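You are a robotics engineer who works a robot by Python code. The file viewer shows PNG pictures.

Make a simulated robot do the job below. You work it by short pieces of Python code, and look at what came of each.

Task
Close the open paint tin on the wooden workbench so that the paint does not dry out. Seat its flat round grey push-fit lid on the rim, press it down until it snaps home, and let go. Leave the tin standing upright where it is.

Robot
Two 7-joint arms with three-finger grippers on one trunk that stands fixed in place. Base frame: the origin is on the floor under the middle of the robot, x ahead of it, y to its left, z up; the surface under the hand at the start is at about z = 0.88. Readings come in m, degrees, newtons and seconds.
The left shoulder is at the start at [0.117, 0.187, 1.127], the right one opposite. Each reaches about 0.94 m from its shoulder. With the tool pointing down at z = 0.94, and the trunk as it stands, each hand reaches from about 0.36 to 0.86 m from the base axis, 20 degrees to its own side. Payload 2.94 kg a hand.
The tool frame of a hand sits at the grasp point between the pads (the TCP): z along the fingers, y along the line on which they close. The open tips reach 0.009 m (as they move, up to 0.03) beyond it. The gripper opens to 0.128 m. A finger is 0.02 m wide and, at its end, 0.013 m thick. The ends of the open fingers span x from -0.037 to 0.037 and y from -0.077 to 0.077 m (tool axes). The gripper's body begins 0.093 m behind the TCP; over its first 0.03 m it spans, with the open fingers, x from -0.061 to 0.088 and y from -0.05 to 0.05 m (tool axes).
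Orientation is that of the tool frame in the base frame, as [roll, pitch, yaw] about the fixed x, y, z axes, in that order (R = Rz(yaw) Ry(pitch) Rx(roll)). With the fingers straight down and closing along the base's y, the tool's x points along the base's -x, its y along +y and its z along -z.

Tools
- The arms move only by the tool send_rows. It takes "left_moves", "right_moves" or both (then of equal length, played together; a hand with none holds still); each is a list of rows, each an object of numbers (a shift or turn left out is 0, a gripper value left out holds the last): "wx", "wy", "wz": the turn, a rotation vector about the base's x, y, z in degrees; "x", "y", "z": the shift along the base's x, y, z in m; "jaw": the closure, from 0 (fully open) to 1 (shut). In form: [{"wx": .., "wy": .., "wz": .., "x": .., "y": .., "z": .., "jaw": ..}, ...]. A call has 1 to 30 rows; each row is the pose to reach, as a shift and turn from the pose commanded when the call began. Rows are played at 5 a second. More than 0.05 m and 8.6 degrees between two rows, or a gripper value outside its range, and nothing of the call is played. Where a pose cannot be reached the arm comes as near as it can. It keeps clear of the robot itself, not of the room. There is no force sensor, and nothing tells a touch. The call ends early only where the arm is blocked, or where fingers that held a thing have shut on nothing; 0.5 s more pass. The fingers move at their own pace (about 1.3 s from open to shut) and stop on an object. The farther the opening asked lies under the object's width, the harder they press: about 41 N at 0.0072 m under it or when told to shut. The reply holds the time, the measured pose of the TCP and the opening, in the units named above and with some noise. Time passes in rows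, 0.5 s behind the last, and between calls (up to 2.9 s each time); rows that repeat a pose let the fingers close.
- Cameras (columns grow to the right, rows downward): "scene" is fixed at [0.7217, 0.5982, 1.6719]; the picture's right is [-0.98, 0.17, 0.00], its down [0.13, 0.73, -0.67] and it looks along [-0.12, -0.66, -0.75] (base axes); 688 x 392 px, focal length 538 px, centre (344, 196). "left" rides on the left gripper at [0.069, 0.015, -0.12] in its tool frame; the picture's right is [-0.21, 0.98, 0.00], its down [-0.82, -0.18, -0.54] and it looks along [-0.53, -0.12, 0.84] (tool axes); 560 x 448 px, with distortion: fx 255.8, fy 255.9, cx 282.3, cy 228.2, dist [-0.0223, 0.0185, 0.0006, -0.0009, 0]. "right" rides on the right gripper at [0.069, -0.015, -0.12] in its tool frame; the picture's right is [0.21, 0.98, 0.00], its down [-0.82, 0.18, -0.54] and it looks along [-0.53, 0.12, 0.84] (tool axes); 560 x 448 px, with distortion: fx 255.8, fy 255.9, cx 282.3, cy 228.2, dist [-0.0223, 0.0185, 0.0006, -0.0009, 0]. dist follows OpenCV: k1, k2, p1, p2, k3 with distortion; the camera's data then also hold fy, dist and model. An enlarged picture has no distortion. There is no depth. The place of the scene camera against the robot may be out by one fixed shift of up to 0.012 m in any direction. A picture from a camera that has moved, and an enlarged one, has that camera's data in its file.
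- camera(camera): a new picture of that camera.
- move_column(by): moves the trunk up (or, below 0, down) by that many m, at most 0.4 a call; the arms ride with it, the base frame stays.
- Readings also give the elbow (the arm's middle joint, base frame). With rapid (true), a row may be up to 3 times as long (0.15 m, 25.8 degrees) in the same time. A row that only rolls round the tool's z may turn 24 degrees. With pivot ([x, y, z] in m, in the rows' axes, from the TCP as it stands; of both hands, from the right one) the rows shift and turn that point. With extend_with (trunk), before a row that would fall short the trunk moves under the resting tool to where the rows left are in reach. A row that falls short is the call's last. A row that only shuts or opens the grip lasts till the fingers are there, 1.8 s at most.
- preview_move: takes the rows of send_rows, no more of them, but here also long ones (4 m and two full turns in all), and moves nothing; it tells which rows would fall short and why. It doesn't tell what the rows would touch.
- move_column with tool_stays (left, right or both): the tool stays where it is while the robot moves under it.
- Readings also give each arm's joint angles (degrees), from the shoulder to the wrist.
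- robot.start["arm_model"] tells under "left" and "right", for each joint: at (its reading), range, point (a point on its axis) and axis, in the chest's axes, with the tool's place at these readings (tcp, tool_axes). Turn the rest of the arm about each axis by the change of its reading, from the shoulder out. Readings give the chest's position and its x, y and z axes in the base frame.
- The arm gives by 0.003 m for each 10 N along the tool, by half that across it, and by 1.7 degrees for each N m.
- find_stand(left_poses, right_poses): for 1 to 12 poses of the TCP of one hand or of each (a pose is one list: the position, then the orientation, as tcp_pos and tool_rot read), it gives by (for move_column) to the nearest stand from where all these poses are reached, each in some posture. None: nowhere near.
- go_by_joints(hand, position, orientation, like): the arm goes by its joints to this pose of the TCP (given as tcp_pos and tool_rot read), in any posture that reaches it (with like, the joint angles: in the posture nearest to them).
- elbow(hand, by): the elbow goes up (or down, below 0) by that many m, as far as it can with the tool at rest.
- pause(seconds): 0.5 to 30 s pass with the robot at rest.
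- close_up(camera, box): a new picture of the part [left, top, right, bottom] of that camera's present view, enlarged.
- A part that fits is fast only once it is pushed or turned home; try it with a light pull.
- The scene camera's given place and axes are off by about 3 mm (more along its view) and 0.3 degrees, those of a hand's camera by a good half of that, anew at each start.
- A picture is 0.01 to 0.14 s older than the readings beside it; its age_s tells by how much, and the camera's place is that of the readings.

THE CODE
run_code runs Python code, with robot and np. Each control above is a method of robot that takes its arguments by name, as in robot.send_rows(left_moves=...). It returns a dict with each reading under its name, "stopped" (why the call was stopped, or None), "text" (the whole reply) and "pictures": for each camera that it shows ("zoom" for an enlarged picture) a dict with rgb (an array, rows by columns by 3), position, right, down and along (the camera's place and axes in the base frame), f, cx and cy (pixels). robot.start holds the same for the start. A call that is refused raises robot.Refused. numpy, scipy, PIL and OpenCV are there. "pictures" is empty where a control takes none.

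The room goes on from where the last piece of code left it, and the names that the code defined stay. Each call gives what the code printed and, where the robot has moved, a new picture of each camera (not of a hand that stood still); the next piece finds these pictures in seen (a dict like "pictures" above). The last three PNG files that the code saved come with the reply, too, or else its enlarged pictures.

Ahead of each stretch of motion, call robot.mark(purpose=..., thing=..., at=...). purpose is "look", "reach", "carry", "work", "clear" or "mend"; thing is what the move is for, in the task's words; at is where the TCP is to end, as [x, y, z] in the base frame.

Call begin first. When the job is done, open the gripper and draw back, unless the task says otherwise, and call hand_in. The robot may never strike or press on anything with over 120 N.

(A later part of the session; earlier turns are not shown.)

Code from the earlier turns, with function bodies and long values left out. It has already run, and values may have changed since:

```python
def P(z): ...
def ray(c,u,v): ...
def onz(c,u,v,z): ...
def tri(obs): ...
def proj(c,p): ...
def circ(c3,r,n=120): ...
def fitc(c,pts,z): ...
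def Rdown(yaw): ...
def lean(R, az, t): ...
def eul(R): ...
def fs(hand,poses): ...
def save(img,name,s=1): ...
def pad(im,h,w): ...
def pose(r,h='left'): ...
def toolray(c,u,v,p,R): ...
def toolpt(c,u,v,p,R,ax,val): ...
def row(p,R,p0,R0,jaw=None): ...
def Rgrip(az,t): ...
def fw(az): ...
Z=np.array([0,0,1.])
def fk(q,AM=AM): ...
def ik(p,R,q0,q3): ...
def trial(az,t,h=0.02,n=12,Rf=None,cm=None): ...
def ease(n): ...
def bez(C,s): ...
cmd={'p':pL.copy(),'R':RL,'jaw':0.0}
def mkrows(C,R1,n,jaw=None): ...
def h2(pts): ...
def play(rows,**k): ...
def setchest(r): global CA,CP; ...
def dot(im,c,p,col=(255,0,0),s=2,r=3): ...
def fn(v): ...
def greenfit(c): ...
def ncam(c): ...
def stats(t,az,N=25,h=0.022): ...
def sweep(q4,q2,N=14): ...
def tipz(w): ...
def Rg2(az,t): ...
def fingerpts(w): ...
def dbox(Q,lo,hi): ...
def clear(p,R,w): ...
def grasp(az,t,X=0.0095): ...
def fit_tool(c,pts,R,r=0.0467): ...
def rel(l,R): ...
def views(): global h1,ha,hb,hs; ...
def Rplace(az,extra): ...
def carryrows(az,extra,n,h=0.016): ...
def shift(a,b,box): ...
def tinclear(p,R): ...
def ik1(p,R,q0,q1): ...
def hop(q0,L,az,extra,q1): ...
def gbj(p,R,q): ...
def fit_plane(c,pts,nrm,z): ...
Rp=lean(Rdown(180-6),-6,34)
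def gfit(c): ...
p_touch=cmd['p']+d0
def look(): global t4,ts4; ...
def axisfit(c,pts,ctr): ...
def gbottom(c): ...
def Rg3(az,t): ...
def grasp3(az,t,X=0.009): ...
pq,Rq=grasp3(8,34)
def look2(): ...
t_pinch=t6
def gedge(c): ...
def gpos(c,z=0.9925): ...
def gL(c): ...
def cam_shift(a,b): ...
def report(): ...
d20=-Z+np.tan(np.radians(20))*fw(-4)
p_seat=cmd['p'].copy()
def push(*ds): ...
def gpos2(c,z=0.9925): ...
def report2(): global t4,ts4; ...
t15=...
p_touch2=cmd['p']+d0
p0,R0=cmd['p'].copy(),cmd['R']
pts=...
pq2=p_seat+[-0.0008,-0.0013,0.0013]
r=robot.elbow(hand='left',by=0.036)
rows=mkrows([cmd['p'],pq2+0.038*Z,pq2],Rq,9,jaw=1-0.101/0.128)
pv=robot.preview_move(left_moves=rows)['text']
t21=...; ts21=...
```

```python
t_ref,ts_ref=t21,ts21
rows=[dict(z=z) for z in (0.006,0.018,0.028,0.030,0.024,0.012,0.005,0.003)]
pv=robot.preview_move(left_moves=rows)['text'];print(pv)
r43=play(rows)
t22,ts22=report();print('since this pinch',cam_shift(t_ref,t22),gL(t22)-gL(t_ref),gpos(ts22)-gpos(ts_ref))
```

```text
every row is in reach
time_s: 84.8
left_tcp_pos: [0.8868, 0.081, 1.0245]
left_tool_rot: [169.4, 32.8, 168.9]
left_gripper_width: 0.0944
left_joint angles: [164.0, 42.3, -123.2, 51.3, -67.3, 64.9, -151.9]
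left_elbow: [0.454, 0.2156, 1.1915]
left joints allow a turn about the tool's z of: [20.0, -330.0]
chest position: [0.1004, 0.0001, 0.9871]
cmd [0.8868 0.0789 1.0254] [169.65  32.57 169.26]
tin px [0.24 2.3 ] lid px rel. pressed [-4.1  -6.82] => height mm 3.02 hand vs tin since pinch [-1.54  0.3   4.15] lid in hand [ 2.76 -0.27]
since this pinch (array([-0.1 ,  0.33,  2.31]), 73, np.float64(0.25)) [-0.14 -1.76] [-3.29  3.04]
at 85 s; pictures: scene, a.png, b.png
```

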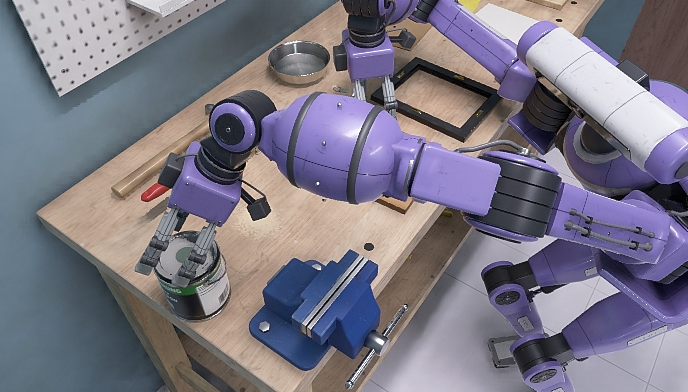

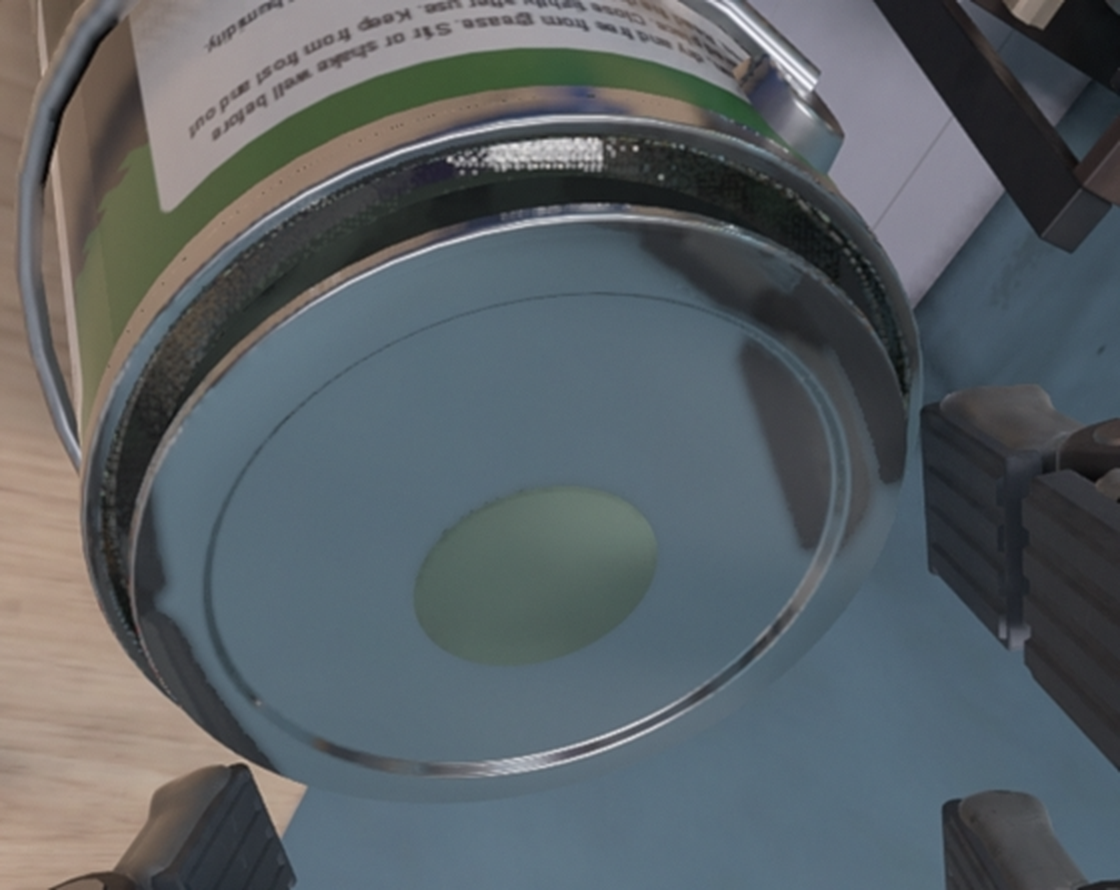

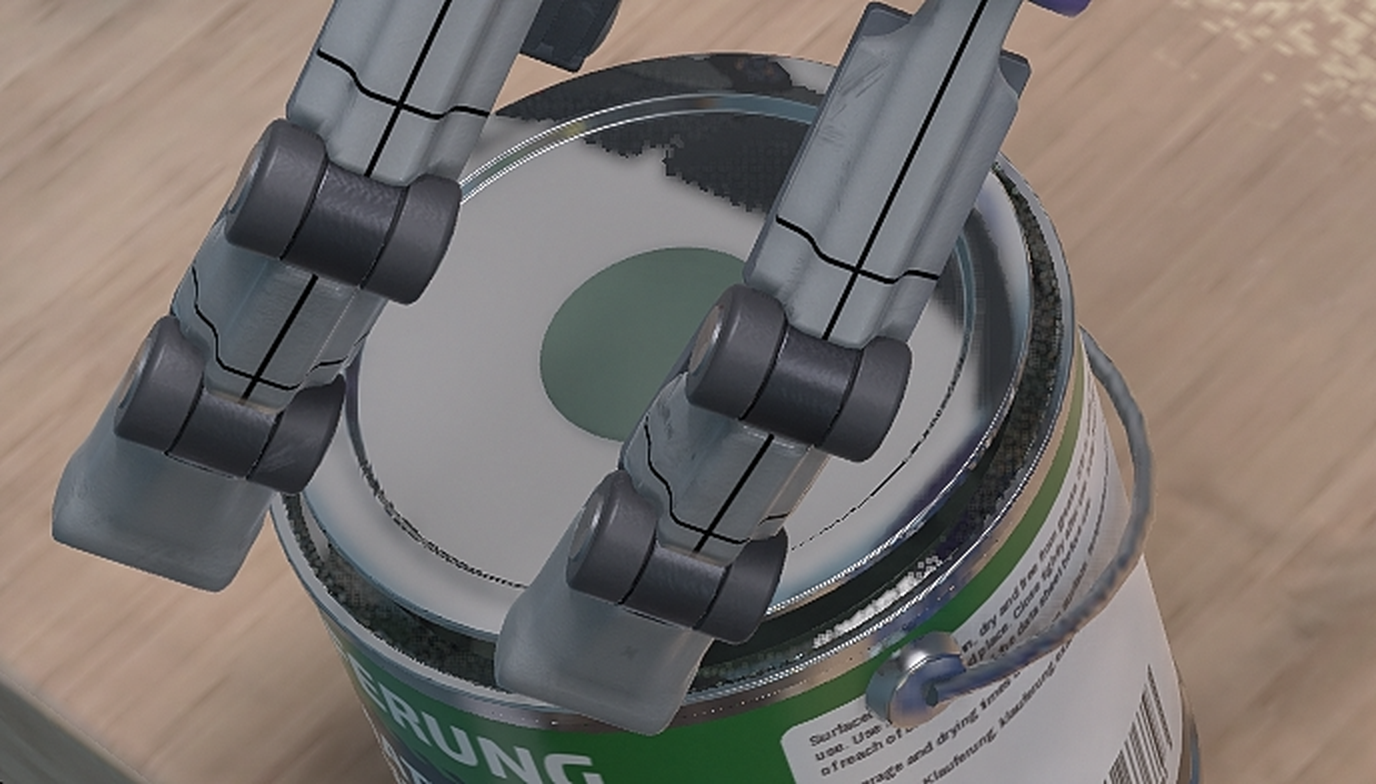

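```python
r44=play([dict(z=-0.002,x=-0.0002),dict(z=-0.002,x=-0.0002,jaw=1-0.102/0.128)])
t23,ts23=report()
```

```text
time_s: 85.6
left_tcp_pos: [0.8862, 0.0791, 1.023]
left_tool_rot: [169.4, 32.7, 168.9]
left_gripper_width: 0.1024
left_joint angles: [163.9, 42.4, -123.2, 51.5, -67.4, 64.8, -151.8]
left_elbow: [0.4548, 0.2175, 1.1941]
left joints allow a turn about the tool's z of: [20.0, -330.0]
chest position: [0.1003, 0.0001, 0.9871]
cmd [0.8866 0.0789 1.0234] [169.65  32.57 169.26]
tin px [0.25 2.3 ] lid px rel. pressed [-1.89 -2.78] => height mm 1.23 hand vs tin since pinch [-1.75  0.21  2.89] lid in hand [ 2.68 -0.68]
at 86 s; pictures: scene, left, a.png, b.png
```

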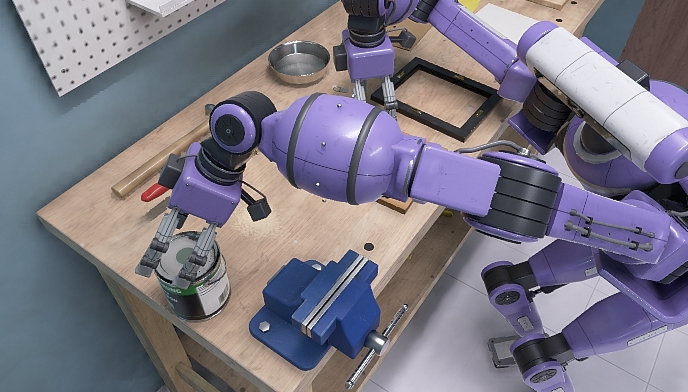

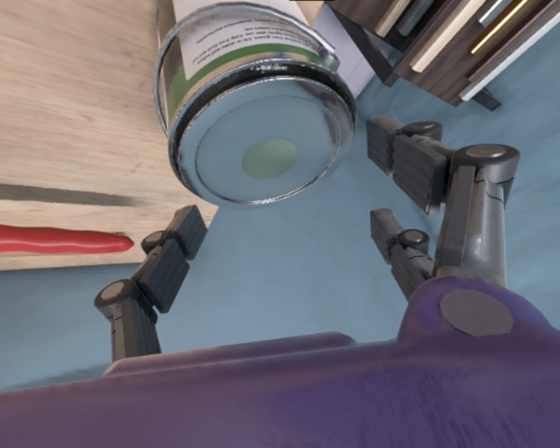

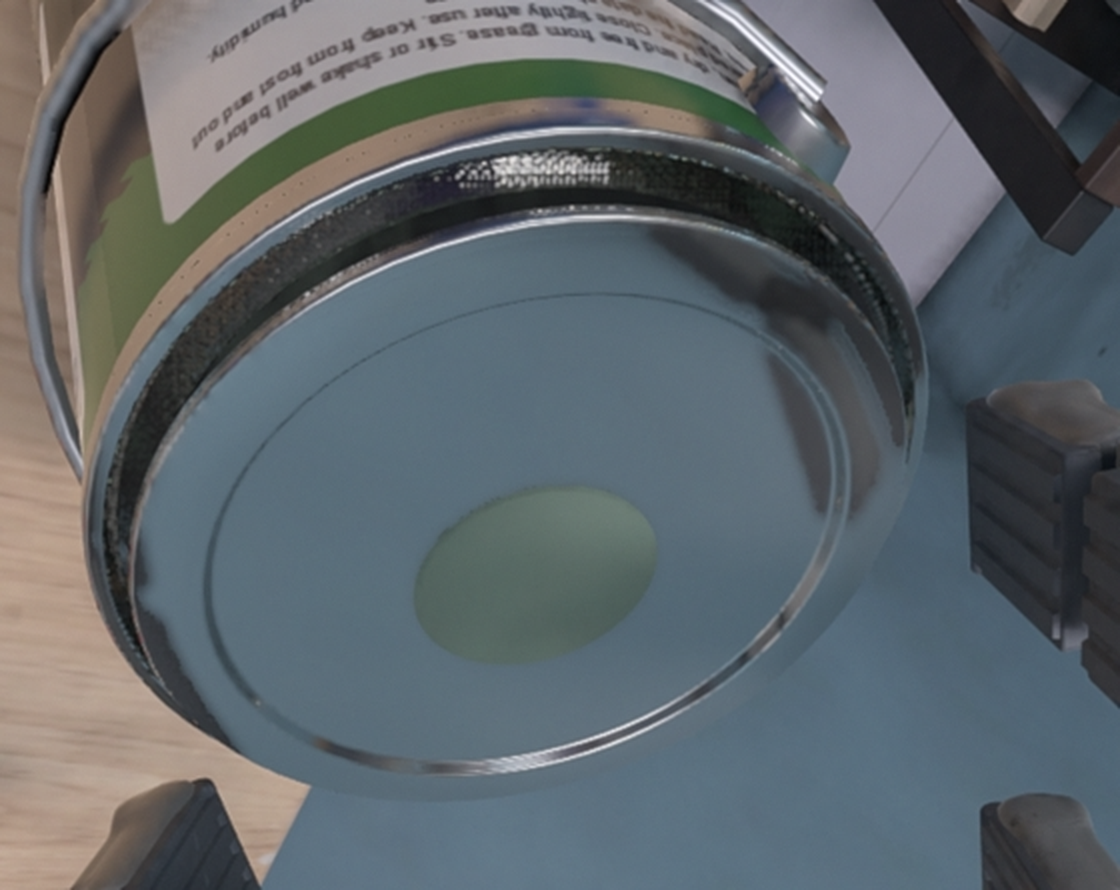

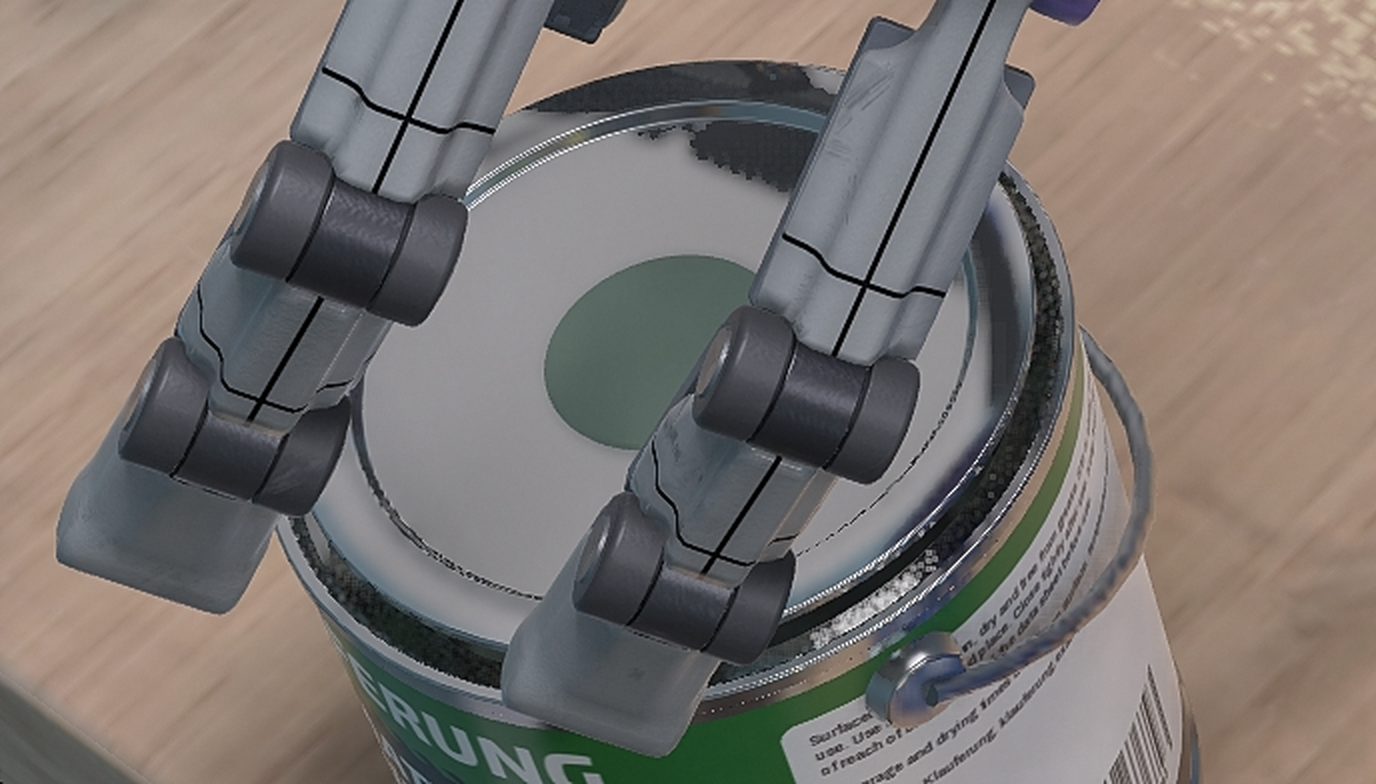

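```python
p_touch3=p_touch+[0,-0.0003,0.0015];ph=p_touch3+[0,0,0.02]
rows=mkrows([cmd['p']+[-0.002,0,0.036],ph,ph],Rp,7)
for i,rw in enumerate(rows):
    if i>=2: rw['jaw']=1.0
robot.mark(purpose='reach',thing='lid',at=[float(x) for x in ph])
r45=play(rows)
if not r45['stopped']:
    r=robot.elbow(hand='left',by=0.03);print(r['time_s'],r['left_tcp_pos'],r['left_joint angles'],r['left_gripper_width'],r['stopped'])
    t24,ts24=report2()
    if r['left_gripper_width']<0.002:
        d17=-Z+np.tan(np.radians(17))*fw(-6)
        robot.mark(purpose='work',thing='lid',at=[float(x) for x in p_touch3+0.012*d17])
        p0,R0=cmd['p'].copy(),cmd['R']
        r46=play([row(p,R0,p0,R0) for p in [p_touch3+0.012*Z,p_touch3+0.003*Z]+[p_touch3+d*d17 for d in (0.003,0.008,0.012)]])
        t25,ts25=report2()
```

```text
time_s: 87.2
left_tcp_pos: [0.8866, 0.0815, 1.0553]
left_tool_rot: [176.4, 33.9, 172.3]
left_gripper_width: 0.0001
left_joint angles: [160.7, 45.4, -110.0, 47.8, -72.4, 69.6, -153.4]
left_elbow: [0.4608, 0.2333, 1.1829]
left joints allow a turn about the tool's z of: [10.0, -330.0]
chest position: [0.1001, 0.0001, 0.9874]
stopped in row 6 (left hand): the arm was blocked (arm near the robot's body); the commanded pose is now the measured one
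cmd [0.8866 0.0815 1.0553] [176.4  33.9 172.3]
at 87 s; pictures: scene, left
```

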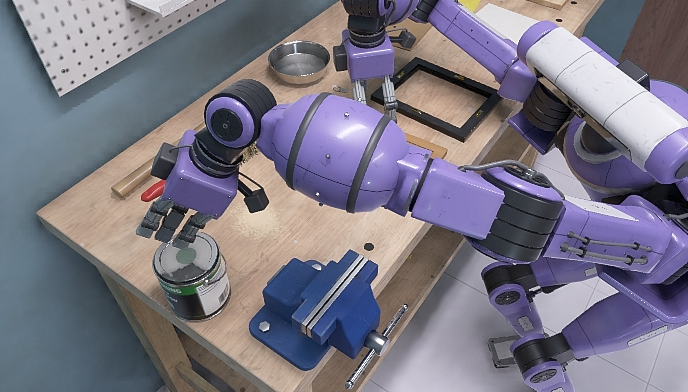

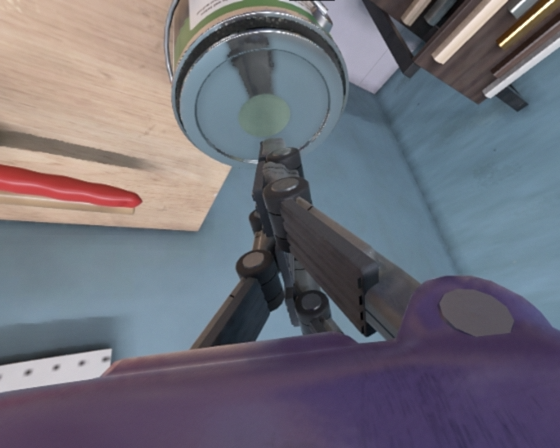

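```python
r=robot.elbow(hand='left',by=0.036);print(r['time_s'],r['left_tcp_pos'],r['left_joint angles'],r['left_gripper_width'],r['stopped'])
r46=play(mkrows([p_touch3+0.016*Z,p_touch3+0.0045*Z],Rp,4))
t24,ts24=report2()
print(greenfit(t15)[1],greenfit(t24)[1])
```

```text
90.3 [0.8862, 0.0805, 1.0556] [168.4, 40.8, -133.6, 47.5, -50.6, 61.4, -158.3] 0.0001 None
time_s: 91.7
left_tcp_pos: [0.889, 0.0799, 1.0389]
left_tool_rot: [-179.9, 33.6, 173.9]
left_gripper_width: 0.0001
left_joint angles: [165.7, 43.6, -127.6, 49.2, -54.3, 60.8, -156.7]
left_elbow: [0.4509, 0.2249, 1.1996]
left joints allow a turn about the tool's z of: [10.0, -330.0]
chest position: [0.1001, 0.0003, 0.9868]
cmd [0.8883 0.0803 1.0402] [180.  34. 174.]
tin px [0.27 2.29] lid px rel. pressed [-1.62 -2.18] height mm 0.96
[ 184  204  120   92 7621] [ 193  198  121   91 7809]
at 92 s; pictures: scene, left, a.png, b.png
```

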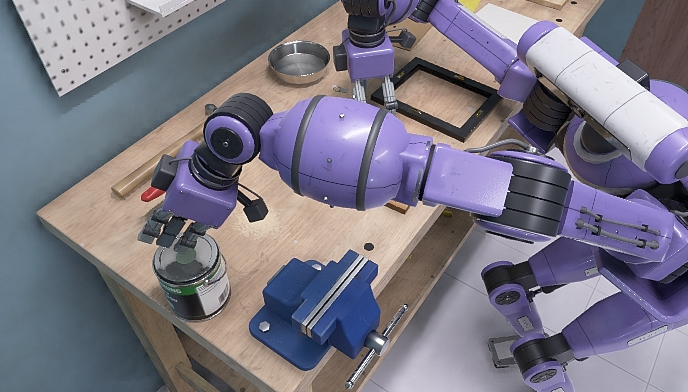

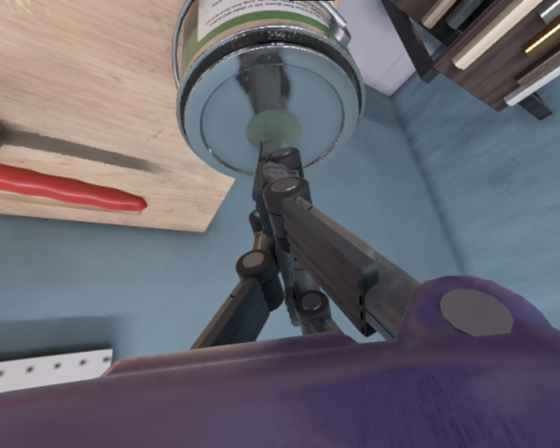

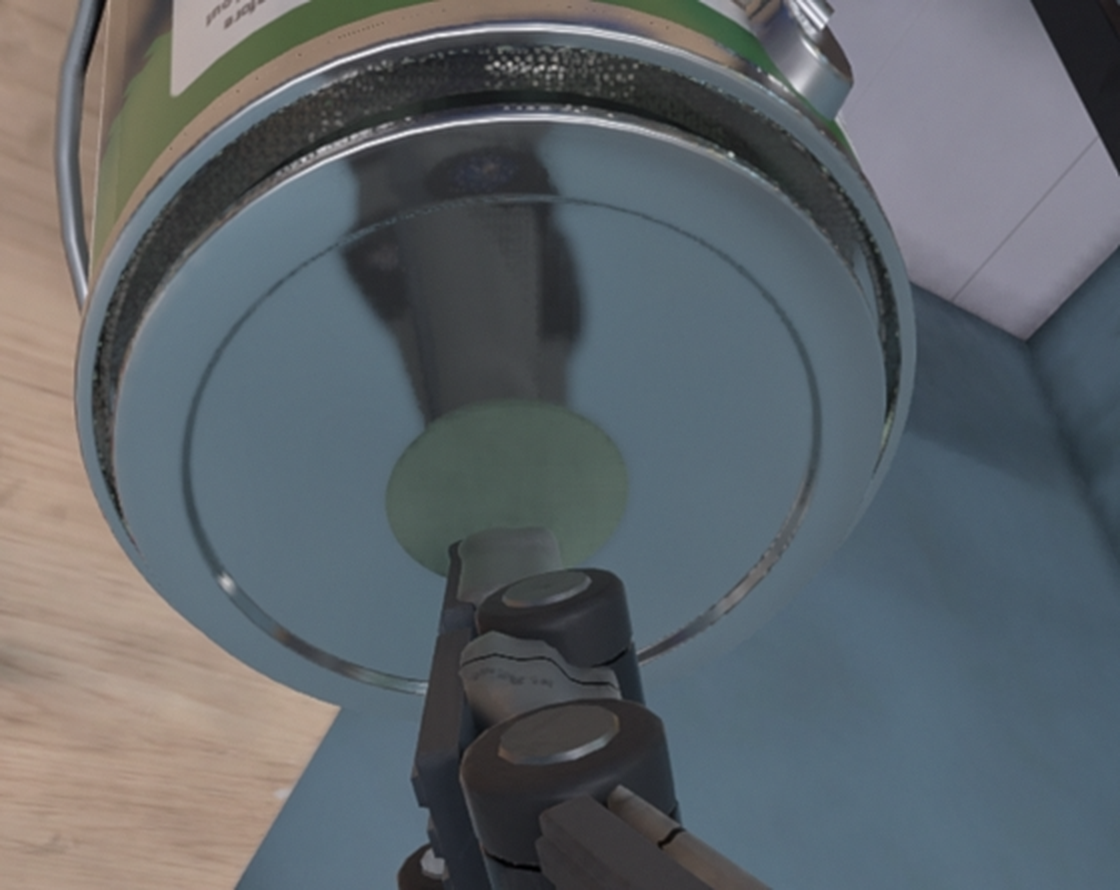

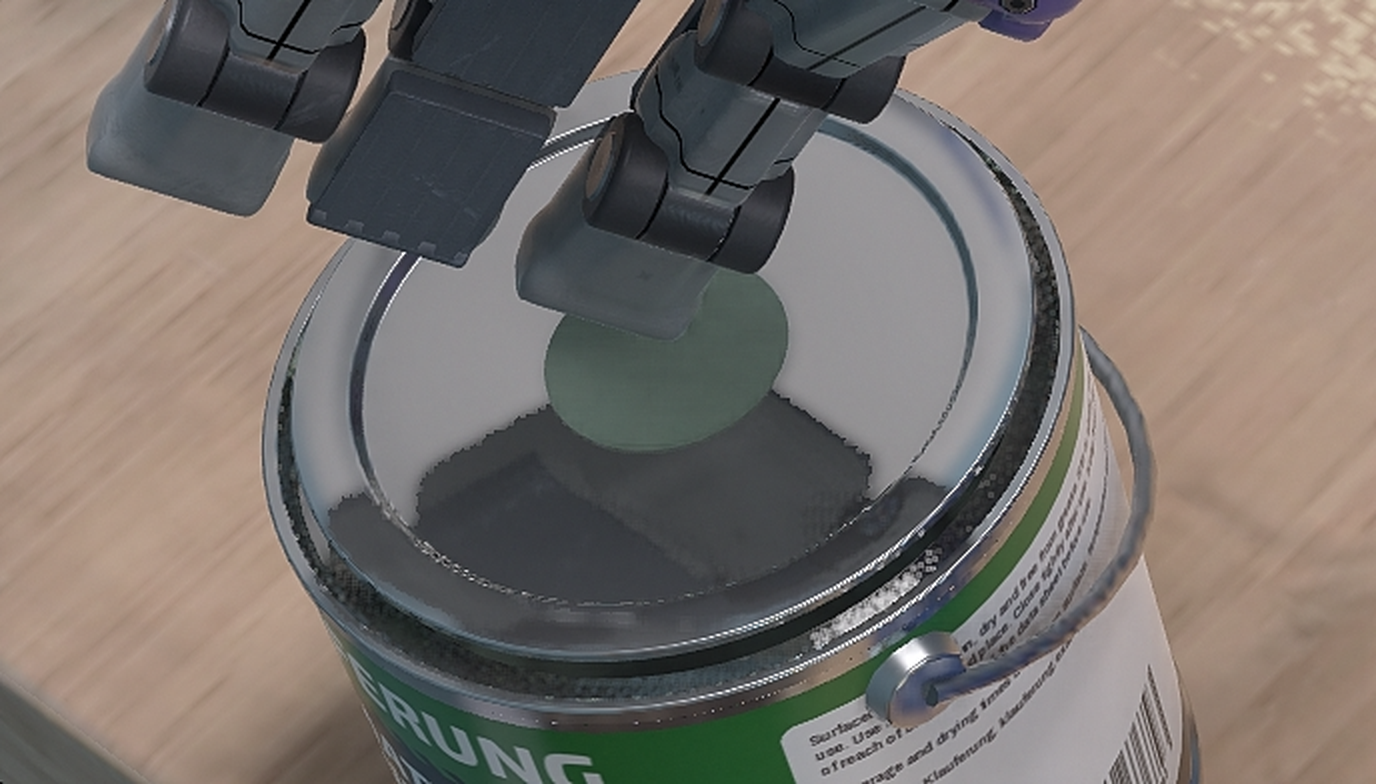

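```python
d15=-Z+np.tan(np.radians(15))*fw(-6)
d0=np.array([-0.0018,0.0005,-0.004]);p_touch4=cmd['p']+d0
robot.mark(purpose='work',thing='lid',at=[float(x) for x in p_touch4+0.0125*d15])
r47=play([dict(zip('xyz',map(float,d))) for d in (d0,d0+0.0045*d15,d0+0.009*d15,d0+0.0125*d15)])
def report3():
    t,s=report2();tin=shift(ts24,s,(400,345,600,390));g=gpos2(s)-gpos2(ts24)-tin
    print('since this seating: tin px',tin.round(2),'lid px',g.round(2),'sunk mm',round(g[1]/2.26,2));return t,s
t25,ts25=report3()
```

```text
time_s: 93.1
left_tcp_pos: [0.8882, 0.0806, 1.0342]
left_tool_rot: [-179.7, 34.3, 174.0]
left_gripper_width: 0.0001
left_joint angles: [163.9, 45.6, -122.7, 51.3, -60.1, 60.9, -154.1]
left_elbow: [0.4513, 0.2358, 1.1949]
left joints allow a turn about the tool's z of: [20.0, -330.0]
chest position: [0.0988, 0.0004, 0.9884]
cmd [0.8899 0.0804 1.0237] [180.  34. 174.]
tin px [0.27 2.27] lid px rel. pressed [-1.86  1.48] height mm -0.66
since this seating: tin px [-0.01 -0.03] lid px [-0.23  3.68] sunk mm 1.63
at 93 s; pictures: scene, left, a.png, b.png
```

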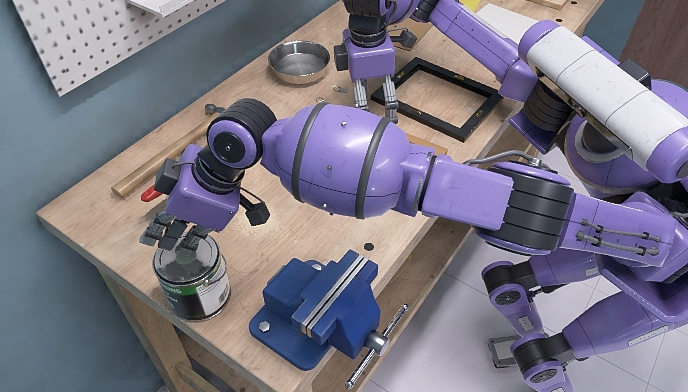

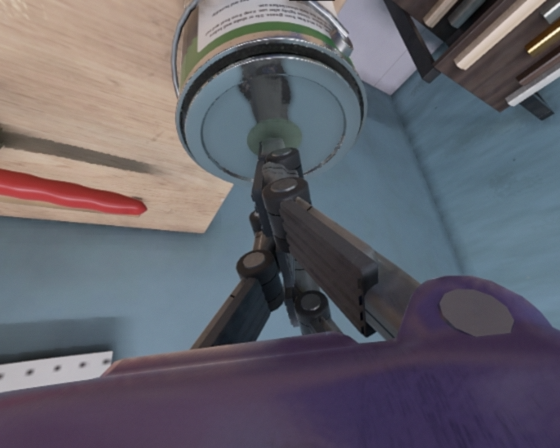

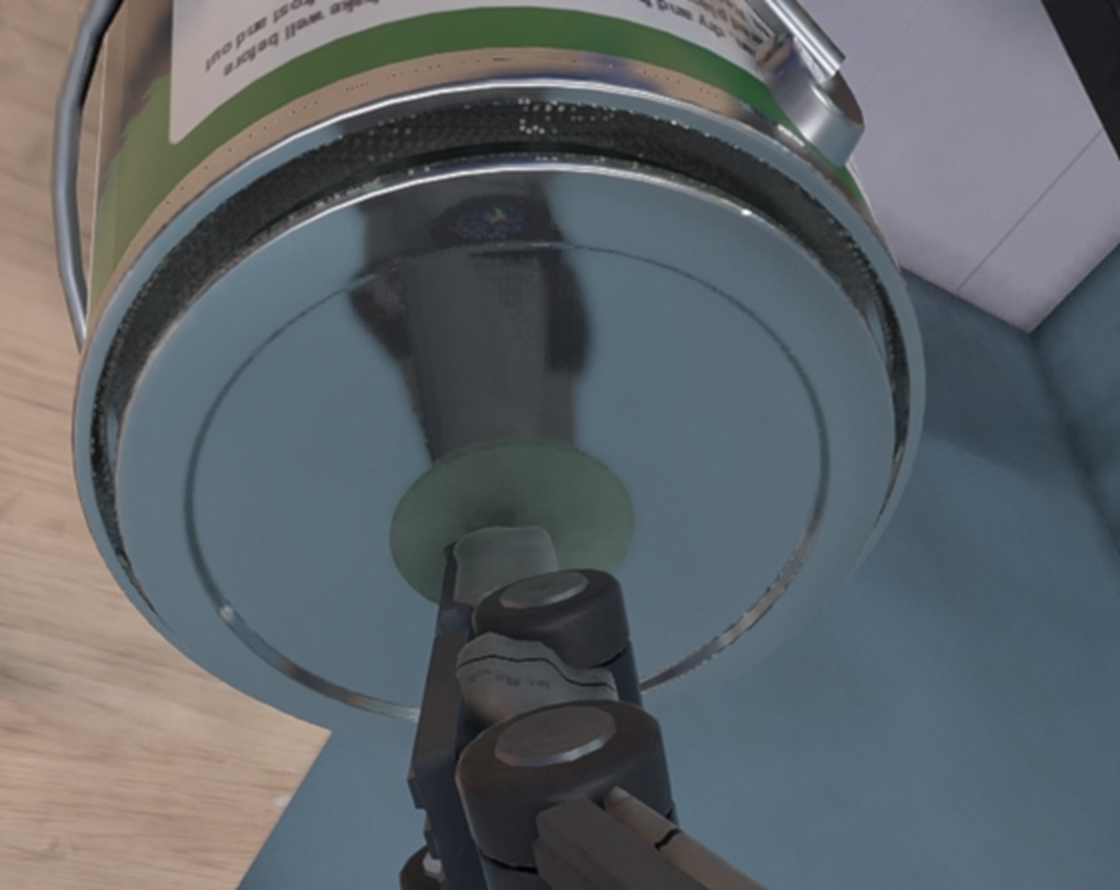

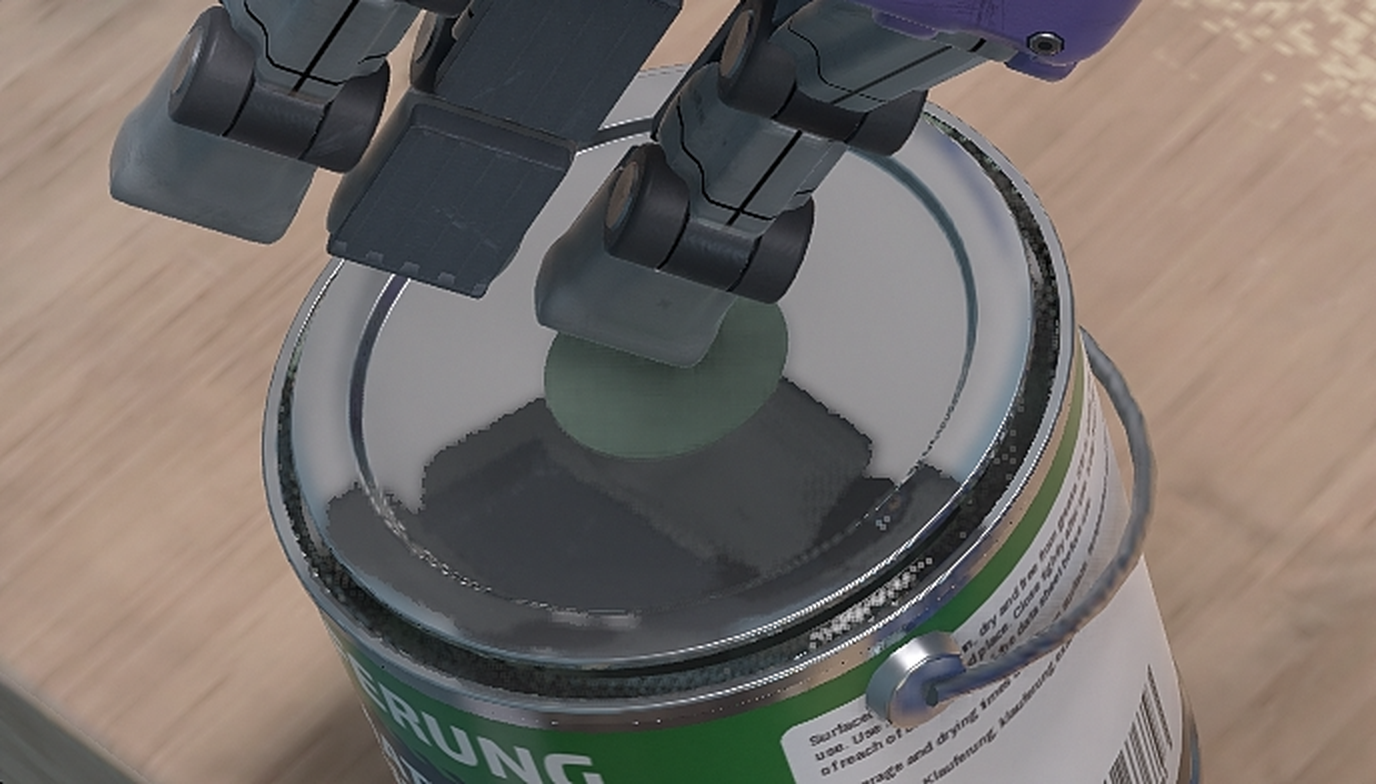

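```python
r48=play([dict(zip('xyz',map(float,0.004*d15)))]);t26,ts26=report3()
pend=np.array([0.765,0.075,1.12])
p0,R0=cmd['p'].copy(),cmd['R']
C=[p_touch4+0.004*Z,p_touch4+[-0.005,0,0.06],pend]
rows=[row(p_touch4+0.008*d15,R0,p0,R0),row(p_touch4+0.002*Z,R0,p0,R0)]+[row(bez(C,s),R0,p0,R0,0.0 if i>=1 else None) for i,s in enumerate(np.sin(np.arange(1,9)/8*np.pi/2))]
pv=robot.preview_move(left_moves=rows)['text'];print(pv)
if pv.startswith('every'):
    robot.mark(purpose='clear',thing='lid',at=[float(x) for x in pend])
    r49=play(rows);t27,ts27=report3()
    save(255*(np.vstack([np.array(x['rgb'])[290:370,200:520] for x in (ts24,ts26,ts27)])/255.)**0.6,'a.png',3)
```

```text
time_s: 96.0
left_tcp_pos: [0.8885, 0.081, 1.0339]
left_tool_rot: [-179.8, 34.2, 174.0]
left_gripper_width: 0.0001
left_joint angles: [163.4, 45.8, -121.1, 50.9, -61.4, 61.7, -153.9]
left_elbow: [0.4546, 0.235, 1.1896]
left joints allow a turn about the tool's z of: [20.0, -330.0]
chest position: [0.0988, 0.0, 0.9874]
cmd [0.8909 0.0803 1.0197] [180.  34. 174.]
tin px [0.27 2.24] lid px rel. pressed [-2.03  1.39] height mm -0.62
since this seating: tin px [-0.05 -0.1 ] lid px [-0.36  3.62] sunk mm 1.6
every row is in reach
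time_s: 99.6
left_tcp_pos: [0.7641, 0.0755, 1.1202]
left_tool_rot: [-179.7, 33.7, 174.3]
left_gripper_width: 0.1281
left_joint angles: [160.9, 60.6, -85.5, 76.2, -86.9, 86.1, -135.6]
left_elbow: [0.4249, 0.3227, 1.1867]
left joints allow a turn about the tool's z of: [30.0, -300.0]
chest position: [0.0991, 0.0002, 0.9861]
cmd [0.765 0.075 1.12 ] [180.  34. 174.]
tin px [0.38 2.14] lid px rel. pressed [-2.03  1.19] height mm -0.53
since this seating: tin px [ 0.02 -0.14] lid px [-0.31  3.37] sunk mm 1.49
at 100 s; pictures: scene, left, b.png, a.png
```

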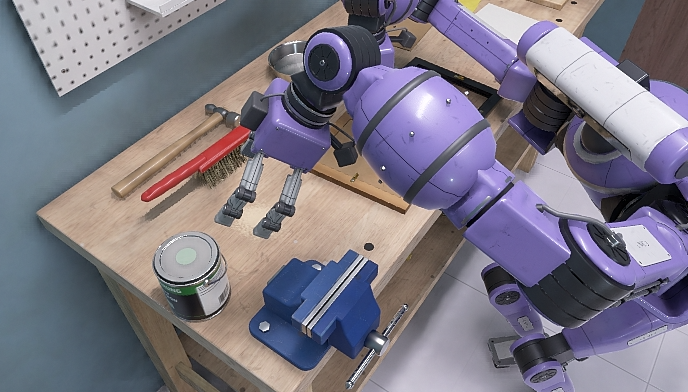

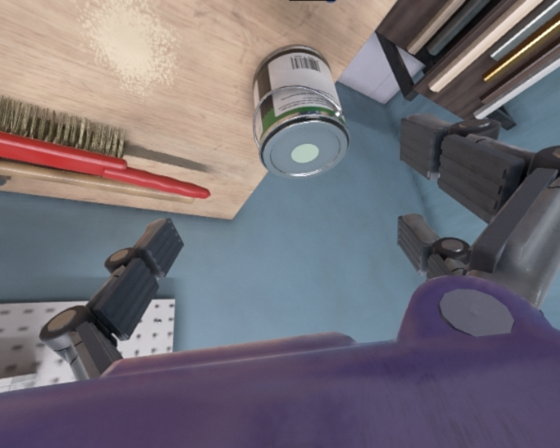

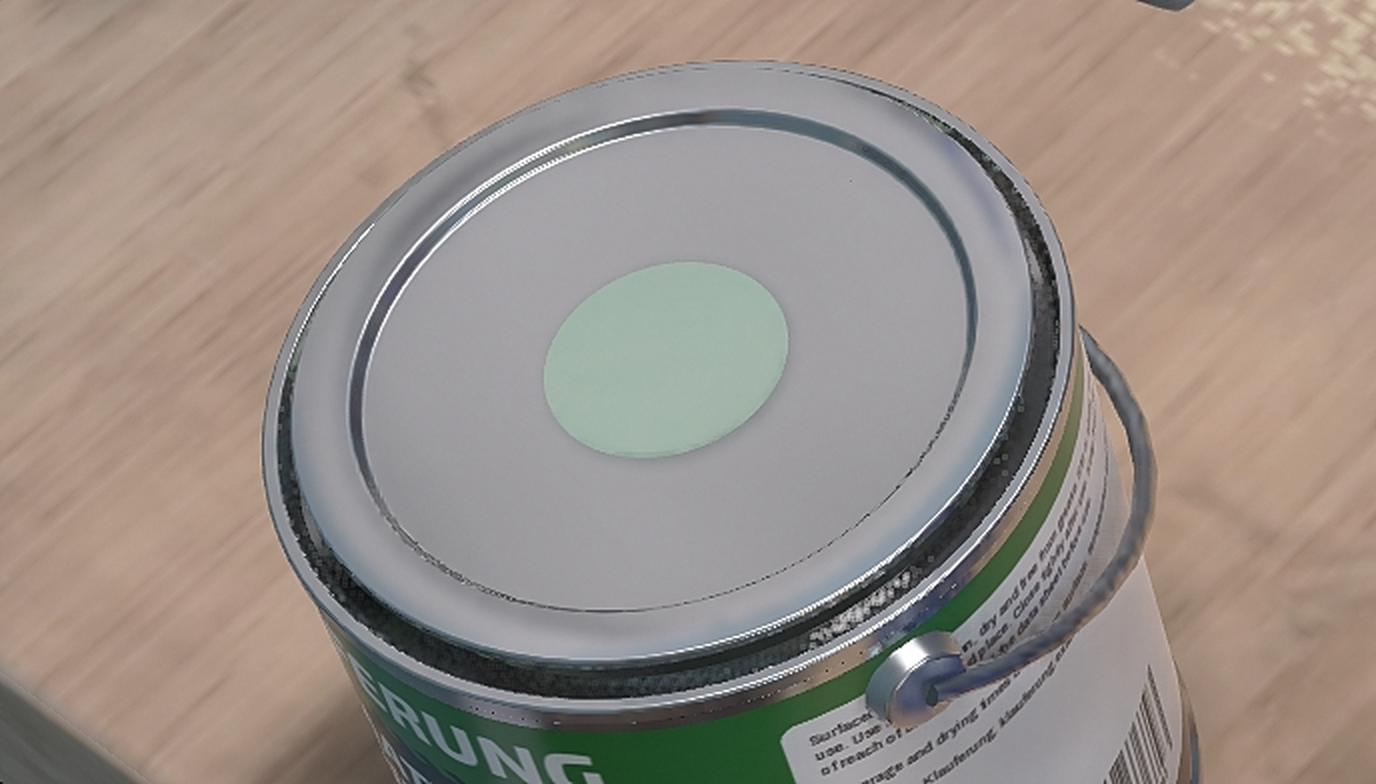

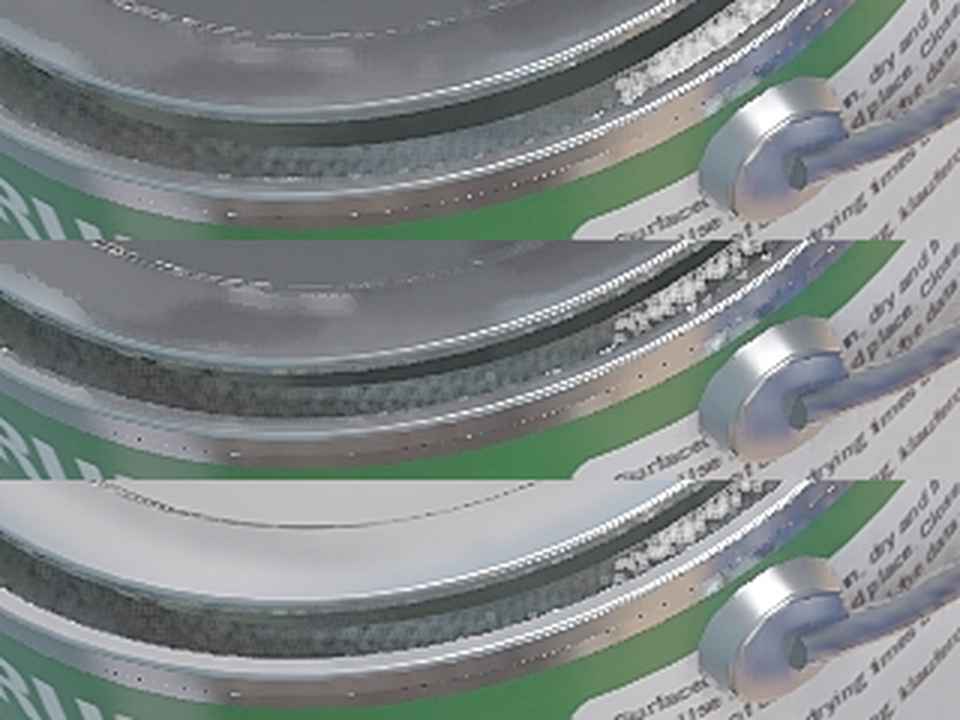

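Request:
hand_in()

```text
Handed in.
```

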